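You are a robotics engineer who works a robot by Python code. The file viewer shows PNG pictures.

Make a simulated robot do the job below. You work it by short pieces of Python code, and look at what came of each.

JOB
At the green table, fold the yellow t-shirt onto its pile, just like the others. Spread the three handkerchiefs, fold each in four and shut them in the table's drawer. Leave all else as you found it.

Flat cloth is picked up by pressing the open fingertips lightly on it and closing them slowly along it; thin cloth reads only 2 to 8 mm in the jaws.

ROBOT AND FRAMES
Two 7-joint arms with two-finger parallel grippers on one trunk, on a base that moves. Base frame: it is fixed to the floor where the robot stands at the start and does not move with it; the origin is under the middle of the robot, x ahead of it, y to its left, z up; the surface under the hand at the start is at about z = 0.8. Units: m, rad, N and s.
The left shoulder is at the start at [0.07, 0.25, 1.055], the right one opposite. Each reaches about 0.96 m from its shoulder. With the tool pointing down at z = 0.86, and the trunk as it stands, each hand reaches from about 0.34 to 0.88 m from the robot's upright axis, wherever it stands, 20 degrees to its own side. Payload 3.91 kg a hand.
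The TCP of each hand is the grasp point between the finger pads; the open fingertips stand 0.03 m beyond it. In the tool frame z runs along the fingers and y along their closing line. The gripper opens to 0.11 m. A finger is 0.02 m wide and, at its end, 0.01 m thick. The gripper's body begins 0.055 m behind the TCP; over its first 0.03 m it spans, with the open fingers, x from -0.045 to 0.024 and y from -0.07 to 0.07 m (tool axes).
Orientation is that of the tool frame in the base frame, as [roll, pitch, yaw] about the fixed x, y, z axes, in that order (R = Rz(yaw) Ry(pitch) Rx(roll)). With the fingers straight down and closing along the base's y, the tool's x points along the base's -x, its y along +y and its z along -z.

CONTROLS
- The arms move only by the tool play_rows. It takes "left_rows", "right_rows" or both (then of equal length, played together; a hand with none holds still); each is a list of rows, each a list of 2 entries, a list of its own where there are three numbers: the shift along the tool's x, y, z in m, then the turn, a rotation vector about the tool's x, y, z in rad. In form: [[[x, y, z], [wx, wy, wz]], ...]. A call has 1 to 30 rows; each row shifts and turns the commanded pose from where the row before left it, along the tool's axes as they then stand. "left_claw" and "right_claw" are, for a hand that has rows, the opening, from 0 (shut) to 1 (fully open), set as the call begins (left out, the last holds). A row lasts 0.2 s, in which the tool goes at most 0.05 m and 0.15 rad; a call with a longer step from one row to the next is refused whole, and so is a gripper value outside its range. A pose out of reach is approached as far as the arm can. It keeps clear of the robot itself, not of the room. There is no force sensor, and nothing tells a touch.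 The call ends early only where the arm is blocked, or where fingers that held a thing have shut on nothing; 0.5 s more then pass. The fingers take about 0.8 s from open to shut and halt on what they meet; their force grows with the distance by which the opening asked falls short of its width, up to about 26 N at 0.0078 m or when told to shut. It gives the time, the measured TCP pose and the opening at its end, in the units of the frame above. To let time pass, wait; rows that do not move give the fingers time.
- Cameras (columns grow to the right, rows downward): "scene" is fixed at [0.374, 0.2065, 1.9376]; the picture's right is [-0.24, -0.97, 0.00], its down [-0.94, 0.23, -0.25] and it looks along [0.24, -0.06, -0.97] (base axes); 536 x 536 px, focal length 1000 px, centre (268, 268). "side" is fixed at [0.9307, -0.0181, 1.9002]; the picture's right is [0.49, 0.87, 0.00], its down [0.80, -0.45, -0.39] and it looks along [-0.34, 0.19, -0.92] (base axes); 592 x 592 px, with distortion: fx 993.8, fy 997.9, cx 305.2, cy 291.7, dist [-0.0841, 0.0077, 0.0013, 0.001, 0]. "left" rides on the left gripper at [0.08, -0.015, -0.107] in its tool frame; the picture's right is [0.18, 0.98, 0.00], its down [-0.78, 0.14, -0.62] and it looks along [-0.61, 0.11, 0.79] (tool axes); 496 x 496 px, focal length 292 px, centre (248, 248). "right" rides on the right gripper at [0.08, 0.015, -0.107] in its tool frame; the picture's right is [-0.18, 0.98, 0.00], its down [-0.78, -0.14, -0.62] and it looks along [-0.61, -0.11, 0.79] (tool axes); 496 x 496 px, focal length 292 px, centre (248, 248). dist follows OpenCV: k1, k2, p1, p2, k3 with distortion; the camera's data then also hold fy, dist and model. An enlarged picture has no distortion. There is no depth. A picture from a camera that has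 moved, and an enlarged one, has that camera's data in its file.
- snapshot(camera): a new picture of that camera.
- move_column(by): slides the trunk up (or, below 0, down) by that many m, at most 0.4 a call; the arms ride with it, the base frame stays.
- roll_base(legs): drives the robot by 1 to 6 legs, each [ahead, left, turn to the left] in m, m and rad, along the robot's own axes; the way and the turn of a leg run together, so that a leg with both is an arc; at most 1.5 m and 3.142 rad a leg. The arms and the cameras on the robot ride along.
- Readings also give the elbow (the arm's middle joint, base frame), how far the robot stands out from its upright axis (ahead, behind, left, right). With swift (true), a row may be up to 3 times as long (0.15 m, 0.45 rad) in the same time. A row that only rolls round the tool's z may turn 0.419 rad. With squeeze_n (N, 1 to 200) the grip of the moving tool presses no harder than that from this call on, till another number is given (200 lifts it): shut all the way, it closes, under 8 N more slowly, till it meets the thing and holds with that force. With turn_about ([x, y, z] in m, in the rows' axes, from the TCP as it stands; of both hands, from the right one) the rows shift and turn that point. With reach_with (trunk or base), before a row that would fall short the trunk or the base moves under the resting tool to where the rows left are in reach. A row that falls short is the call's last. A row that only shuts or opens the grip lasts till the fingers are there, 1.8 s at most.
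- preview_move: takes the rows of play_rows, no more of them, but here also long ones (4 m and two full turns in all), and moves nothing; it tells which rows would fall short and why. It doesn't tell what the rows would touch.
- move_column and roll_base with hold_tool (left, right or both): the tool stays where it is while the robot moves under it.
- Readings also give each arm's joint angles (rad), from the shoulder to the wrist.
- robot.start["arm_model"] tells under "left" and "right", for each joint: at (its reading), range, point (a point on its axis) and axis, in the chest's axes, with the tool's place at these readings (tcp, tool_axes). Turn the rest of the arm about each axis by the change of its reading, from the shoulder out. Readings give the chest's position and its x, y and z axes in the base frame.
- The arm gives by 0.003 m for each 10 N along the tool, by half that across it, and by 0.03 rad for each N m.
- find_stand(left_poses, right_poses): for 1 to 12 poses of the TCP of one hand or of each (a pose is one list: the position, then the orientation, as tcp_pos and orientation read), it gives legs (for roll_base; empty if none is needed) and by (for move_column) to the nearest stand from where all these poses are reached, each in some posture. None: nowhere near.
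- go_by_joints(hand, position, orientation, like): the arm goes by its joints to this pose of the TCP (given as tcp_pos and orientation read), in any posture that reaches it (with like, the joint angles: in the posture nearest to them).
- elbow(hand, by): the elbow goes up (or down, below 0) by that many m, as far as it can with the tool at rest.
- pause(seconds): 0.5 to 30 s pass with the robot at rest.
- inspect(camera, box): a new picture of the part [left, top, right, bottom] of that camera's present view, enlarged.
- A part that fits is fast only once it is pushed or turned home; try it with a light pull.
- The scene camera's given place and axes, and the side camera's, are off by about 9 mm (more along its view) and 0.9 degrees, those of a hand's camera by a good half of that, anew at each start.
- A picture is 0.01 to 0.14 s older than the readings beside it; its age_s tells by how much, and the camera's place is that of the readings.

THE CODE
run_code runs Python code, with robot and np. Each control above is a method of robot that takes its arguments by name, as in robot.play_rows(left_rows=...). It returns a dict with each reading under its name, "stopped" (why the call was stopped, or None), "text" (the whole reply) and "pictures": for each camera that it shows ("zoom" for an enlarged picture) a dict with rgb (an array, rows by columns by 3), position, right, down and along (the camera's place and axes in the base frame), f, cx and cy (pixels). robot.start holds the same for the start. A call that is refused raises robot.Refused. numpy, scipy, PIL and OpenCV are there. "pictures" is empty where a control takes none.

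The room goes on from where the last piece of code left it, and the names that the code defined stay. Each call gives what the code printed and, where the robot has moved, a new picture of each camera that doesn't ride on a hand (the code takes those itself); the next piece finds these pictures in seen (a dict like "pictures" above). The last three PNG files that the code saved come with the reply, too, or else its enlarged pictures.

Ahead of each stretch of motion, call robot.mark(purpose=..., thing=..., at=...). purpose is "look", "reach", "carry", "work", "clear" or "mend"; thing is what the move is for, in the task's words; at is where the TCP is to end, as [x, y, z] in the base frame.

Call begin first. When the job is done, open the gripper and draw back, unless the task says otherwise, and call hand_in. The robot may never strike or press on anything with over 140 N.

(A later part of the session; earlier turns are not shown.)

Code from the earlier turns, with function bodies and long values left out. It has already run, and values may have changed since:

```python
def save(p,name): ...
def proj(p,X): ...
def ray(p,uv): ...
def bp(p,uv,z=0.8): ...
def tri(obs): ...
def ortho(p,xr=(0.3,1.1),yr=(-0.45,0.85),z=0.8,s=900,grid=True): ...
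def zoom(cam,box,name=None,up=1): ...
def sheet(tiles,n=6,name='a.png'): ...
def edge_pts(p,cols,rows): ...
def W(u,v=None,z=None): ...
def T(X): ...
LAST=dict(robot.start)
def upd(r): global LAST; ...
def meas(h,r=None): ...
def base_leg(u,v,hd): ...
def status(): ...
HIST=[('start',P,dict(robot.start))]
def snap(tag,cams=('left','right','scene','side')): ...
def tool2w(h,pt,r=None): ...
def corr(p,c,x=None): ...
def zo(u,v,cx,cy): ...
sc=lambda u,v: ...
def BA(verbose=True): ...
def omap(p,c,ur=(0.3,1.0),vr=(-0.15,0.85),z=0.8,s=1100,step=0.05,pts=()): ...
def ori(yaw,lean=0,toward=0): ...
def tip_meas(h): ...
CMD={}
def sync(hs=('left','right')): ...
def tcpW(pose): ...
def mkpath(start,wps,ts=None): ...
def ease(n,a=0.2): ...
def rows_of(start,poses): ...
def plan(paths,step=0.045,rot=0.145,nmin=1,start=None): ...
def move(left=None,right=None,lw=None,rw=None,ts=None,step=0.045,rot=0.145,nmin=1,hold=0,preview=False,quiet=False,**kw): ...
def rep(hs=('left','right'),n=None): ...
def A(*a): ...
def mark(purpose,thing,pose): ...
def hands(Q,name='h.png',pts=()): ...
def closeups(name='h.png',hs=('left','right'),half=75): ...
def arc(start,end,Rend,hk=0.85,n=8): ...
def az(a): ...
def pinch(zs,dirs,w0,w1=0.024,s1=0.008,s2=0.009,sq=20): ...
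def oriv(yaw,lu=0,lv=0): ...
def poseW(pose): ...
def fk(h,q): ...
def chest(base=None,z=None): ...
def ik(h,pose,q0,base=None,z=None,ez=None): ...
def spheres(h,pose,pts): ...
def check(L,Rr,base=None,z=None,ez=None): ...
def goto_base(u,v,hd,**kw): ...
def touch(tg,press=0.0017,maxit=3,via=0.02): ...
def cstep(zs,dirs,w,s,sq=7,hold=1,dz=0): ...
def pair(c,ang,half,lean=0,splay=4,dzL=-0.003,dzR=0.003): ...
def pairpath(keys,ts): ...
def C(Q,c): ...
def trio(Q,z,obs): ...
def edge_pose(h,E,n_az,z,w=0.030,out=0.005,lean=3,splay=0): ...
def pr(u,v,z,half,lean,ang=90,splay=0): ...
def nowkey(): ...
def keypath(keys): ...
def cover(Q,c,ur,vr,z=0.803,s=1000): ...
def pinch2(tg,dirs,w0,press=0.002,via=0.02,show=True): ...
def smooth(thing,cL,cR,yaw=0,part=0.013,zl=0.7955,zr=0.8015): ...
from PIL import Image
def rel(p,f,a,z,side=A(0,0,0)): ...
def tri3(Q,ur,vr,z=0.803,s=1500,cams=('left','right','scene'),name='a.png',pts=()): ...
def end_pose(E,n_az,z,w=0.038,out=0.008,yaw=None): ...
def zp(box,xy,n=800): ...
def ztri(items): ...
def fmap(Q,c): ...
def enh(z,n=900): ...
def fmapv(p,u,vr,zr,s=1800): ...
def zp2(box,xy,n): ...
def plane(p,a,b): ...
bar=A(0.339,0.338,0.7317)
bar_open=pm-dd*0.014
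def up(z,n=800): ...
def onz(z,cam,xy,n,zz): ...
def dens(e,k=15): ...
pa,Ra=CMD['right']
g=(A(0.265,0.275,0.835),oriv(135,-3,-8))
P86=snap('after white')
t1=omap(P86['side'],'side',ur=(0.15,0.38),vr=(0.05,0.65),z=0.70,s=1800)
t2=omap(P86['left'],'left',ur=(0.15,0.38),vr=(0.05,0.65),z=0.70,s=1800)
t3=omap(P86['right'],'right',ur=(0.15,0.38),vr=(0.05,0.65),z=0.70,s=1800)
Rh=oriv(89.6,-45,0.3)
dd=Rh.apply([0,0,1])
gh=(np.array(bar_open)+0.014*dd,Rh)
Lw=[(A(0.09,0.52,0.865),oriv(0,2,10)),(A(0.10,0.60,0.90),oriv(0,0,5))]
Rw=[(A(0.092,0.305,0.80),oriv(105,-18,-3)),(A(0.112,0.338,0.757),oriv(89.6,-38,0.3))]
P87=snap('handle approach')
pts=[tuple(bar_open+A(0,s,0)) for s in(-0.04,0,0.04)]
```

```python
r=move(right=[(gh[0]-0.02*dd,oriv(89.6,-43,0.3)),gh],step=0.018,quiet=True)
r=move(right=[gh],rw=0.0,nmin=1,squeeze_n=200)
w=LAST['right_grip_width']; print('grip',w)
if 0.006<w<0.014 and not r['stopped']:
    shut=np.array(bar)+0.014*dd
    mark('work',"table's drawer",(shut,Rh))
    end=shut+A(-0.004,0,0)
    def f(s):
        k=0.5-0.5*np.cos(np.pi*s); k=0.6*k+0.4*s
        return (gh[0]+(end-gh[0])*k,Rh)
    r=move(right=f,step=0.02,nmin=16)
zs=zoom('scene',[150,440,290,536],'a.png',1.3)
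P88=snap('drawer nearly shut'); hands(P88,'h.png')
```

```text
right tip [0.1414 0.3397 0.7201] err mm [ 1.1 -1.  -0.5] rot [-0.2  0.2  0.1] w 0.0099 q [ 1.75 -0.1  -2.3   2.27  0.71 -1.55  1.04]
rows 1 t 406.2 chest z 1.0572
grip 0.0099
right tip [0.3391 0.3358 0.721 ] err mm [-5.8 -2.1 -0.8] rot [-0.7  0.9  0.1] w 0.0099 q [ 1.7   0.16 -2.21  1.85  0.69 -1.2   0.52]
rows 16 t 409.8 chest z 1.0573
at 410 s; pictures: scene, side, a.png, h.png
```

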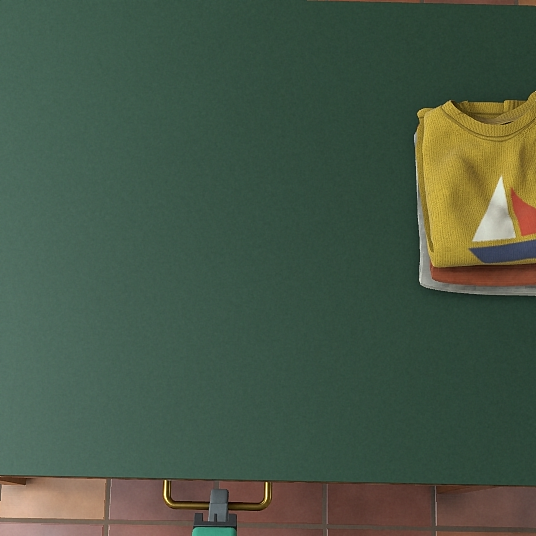

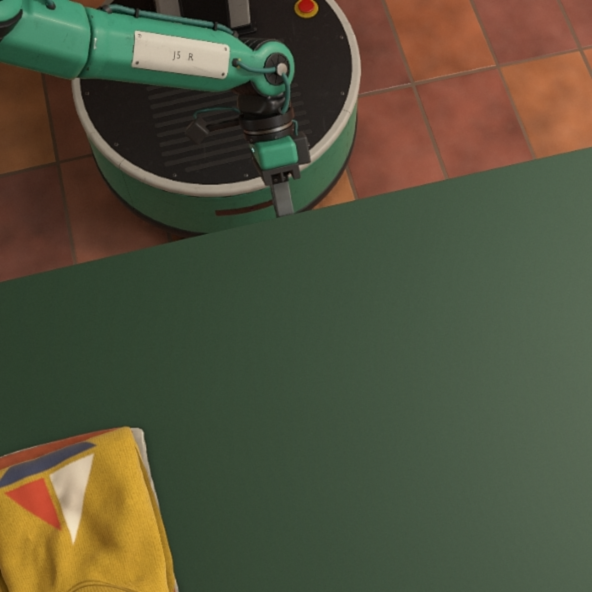

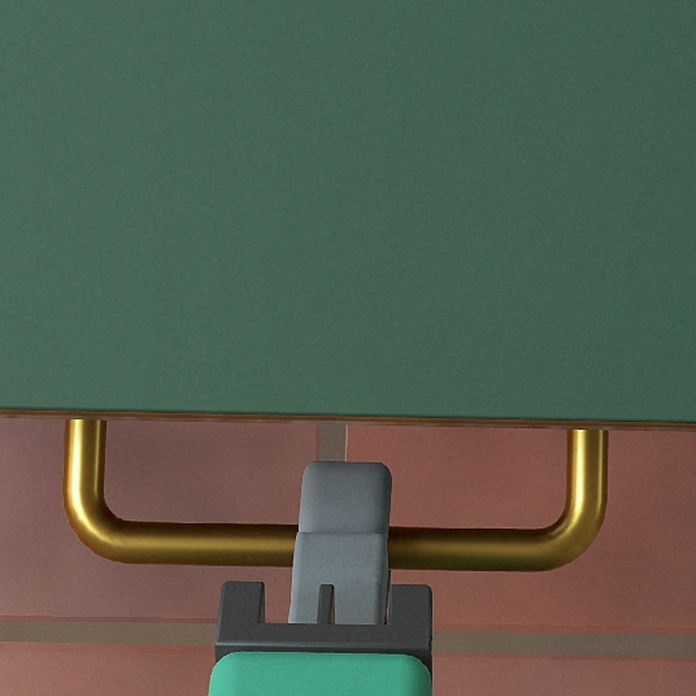

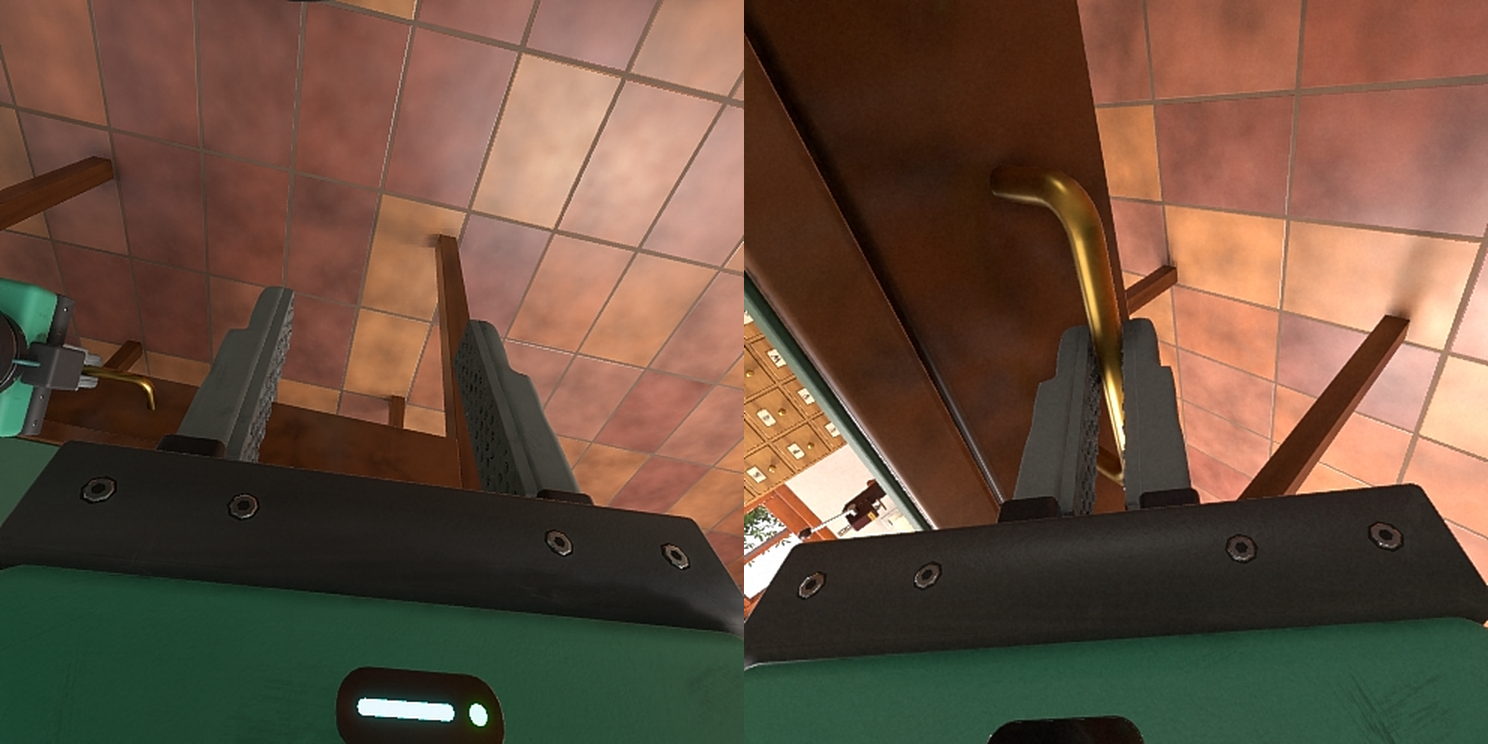

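```python
e2=shut+A(0.0095,0,0)
mark('work',"table's drawer",(shut,Rh))
r=move(right=[(e2,Rh)],step=0.005)
Q=snap('drawer shut',('scene',))
def barrow(rgb):
    a=rgb[484:520,176:200].astype(float); y=((a[...,1]-a[...,2]).clip(0)-15).clip(0).mean(1); return round(float((y*np.arange(484,520)).sum()/y.sum()),2)
old=[(t,q) for t,q,_ in HIST if 'scene' in q]
print('now',barrow(Q['scene']['rgb']),'start',barrow(robot.start['pictures']['scene']['rgb']),[(t,barrow(q['scene']['rgb'])) for t,q in old[:12]])
sheet([Image.fromarray(x[460:536,140:300]).resize((960,456),Image.LANCZOS) for x in(robot.start['pictures']['scene']['rgb'],old[5][1]['scene']['rgb'],Q['scene']['rgb'])],1,'a.png')
```

```text
right tip [0.3493 0.3356 0.7209] err mm [-9.1 -2.3 -0.9] rot [-0.8  1.1  0.1] w 0.0099 q [ 1.7   0.16 -2.21  1.82  0.7  -1.18  0.49]
rows 4 t 410.9 chest z 1.0577
now 497.07 start 496.78 [('start', 496.76), ('p1', 496.39), ('p2', 496.52), ('p3', 496.4), ('p4', 496.43), ('p5', 496.48), ('p6', 496.45), ('p7', 496.41), ('p8', 496.41), ('p9', 496.4), ('p10', 496.42), ('p11', 496.32)]
at 411 s; pictures: scene, side, a.png
```

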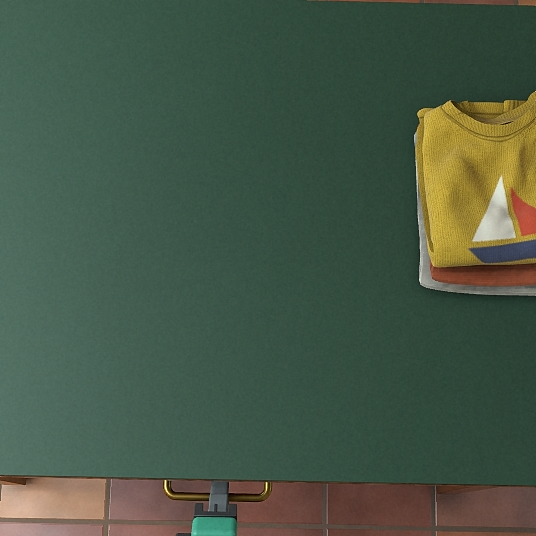

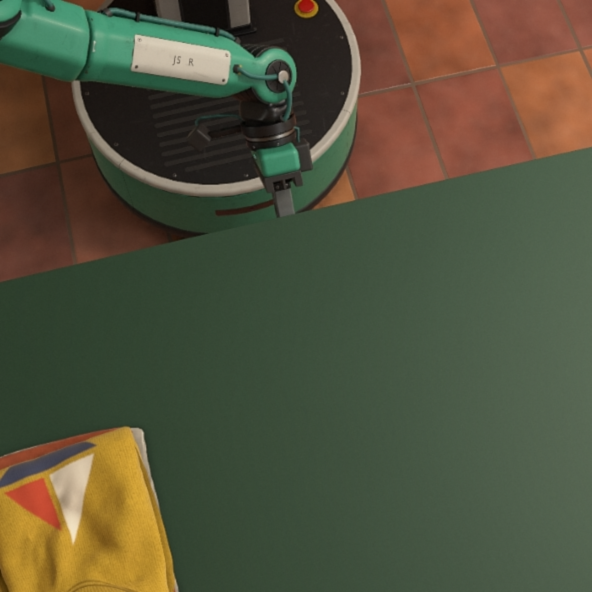

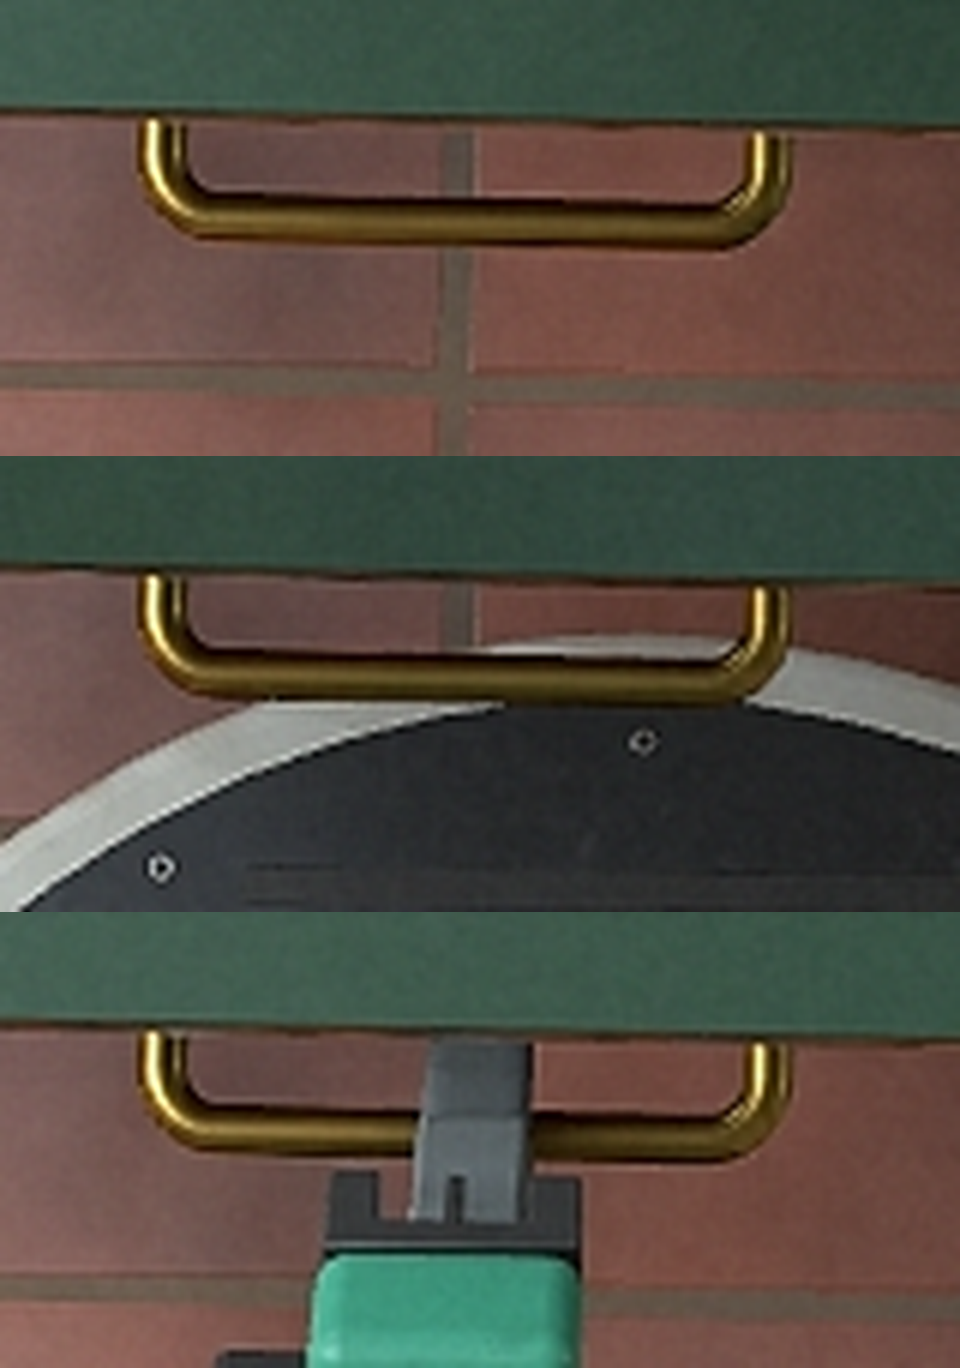

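```python
fin=(A(0.20,0.27,0.86),oriv(80,-22,0))
mark('clear',"table's drawer",fin)
r=move(right=[(shut+A(0.001,-0.001,0),Rh)],rw=0.028,nmin=3,squeeze_n=200,quiet=True)
r=move(right=[(shut-0.025*dd,Rh),(shut-0.06*dd,Rh)],step=0.02,quiet=True)
r=move(right=[(A(0.255,0.315,0.815),oriv(86,-34,0)),fin],rw=0.08,step=0.04)
P89=snap('final'); print('bar row',barrow(P89['scene']['rgb']))
hands(P89,'h.png')
sheet([Image.fromarray(robot.start['pictures'][c]['rgb']).resize((600,600)) for c in('scene','side')]+[Image.fromarray(P89[c]['rgb']).resize((600,600)) for c in('scene','side')],2,'a.png')
za=zoom('scene',[336,80,536,310]); zb=zoom('side',[0,400,190,590])
sheet([Image.fromarray(z['rgb']).resize((750,750),Image.LANCZOS) for z in(za,zb)],2,'b.png')
```

```text
right tip [0.2009 0.2695 0.8599] err mm [ 0.9 -0.5 -0.1] rot [-0.1  0.   0.2] w 0.08 q [ 1.97  0.47 -1.95  2.25  1.34 -1.27  0.41]
rows 5 t 414.5 chest z 1.0578
bar row 496.52
at 414 s; pictures: scene, side, h.png, a.png, b.png
```

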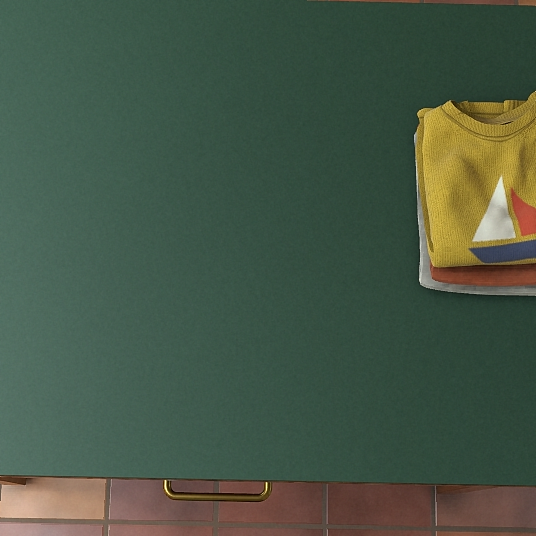

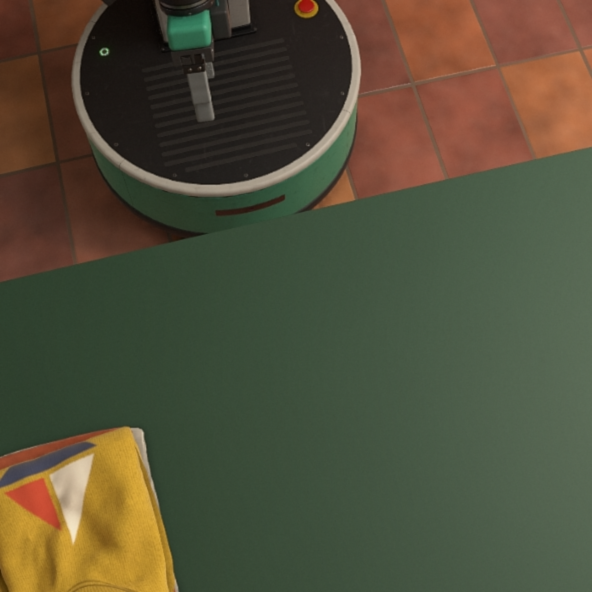

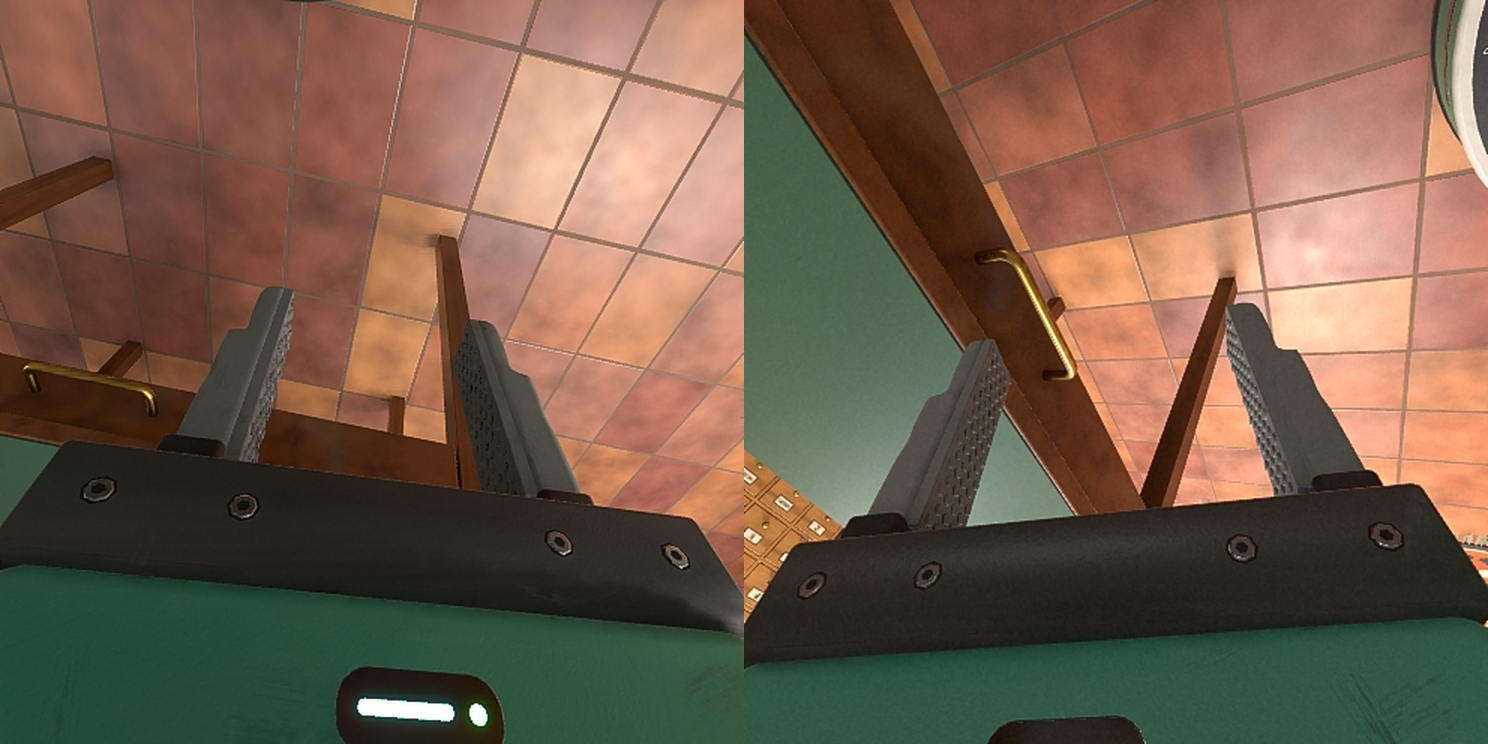

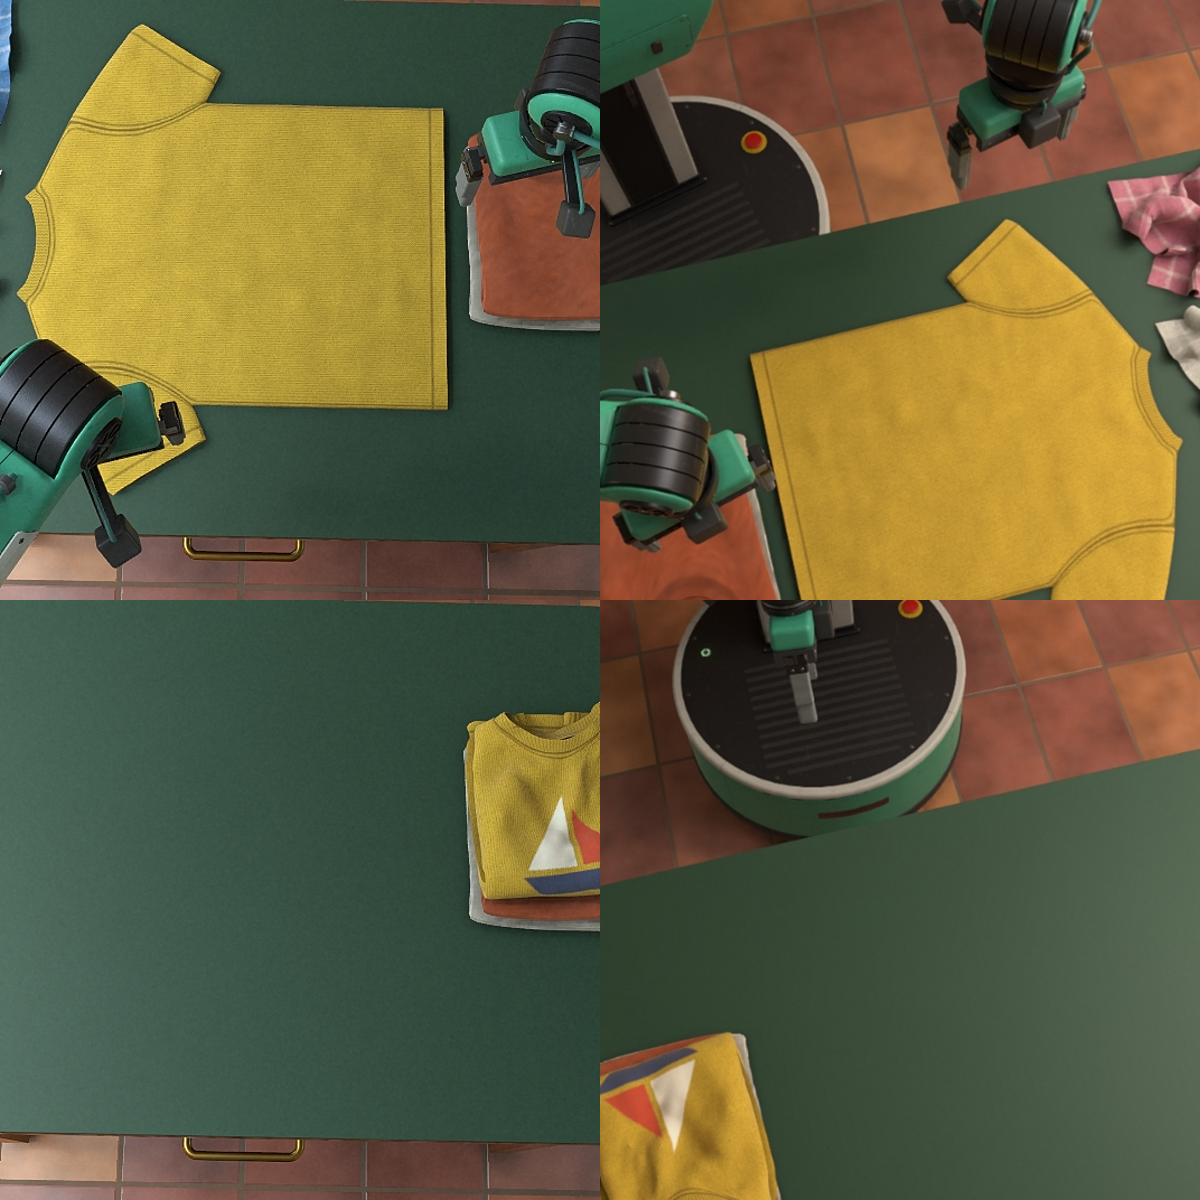

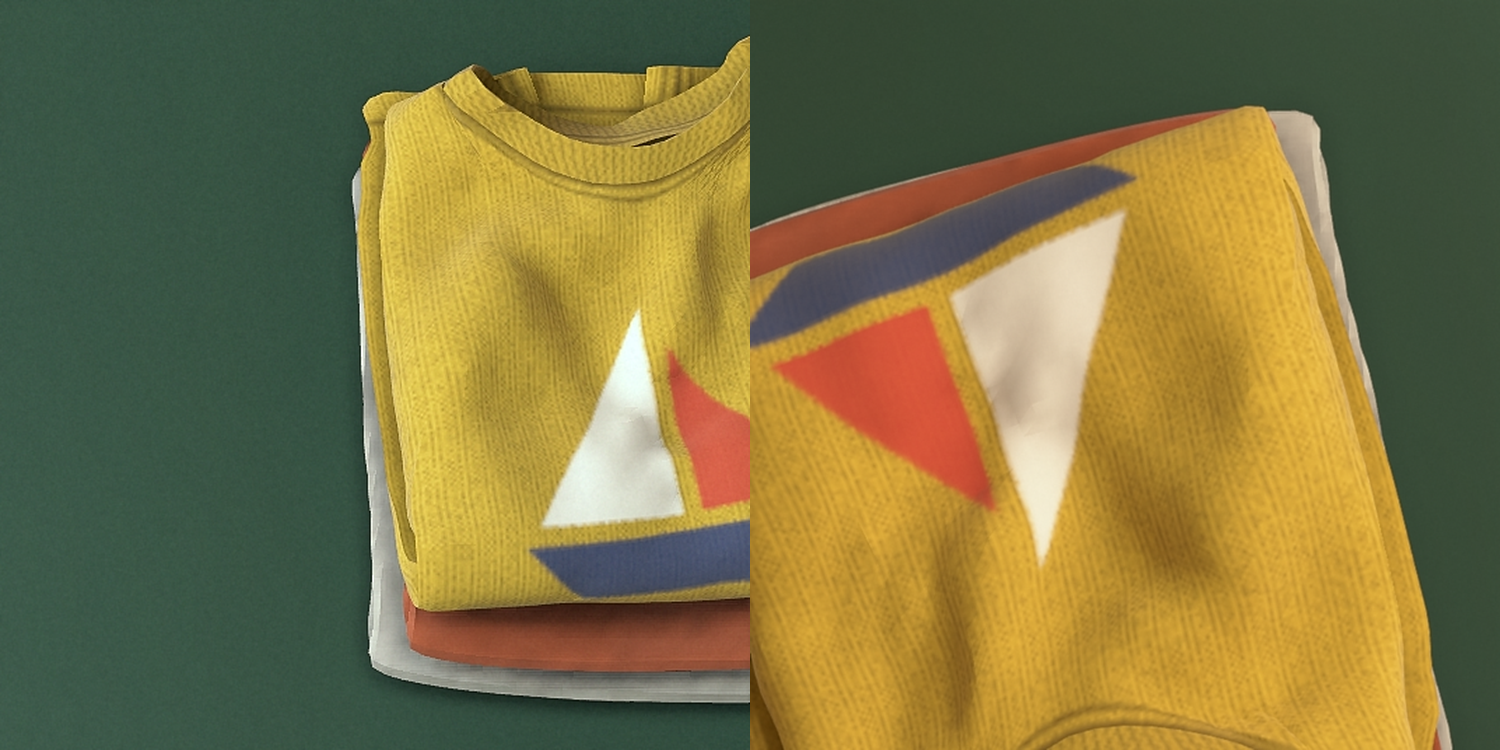

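Request:
hand_in()

```text
Handed in.
```

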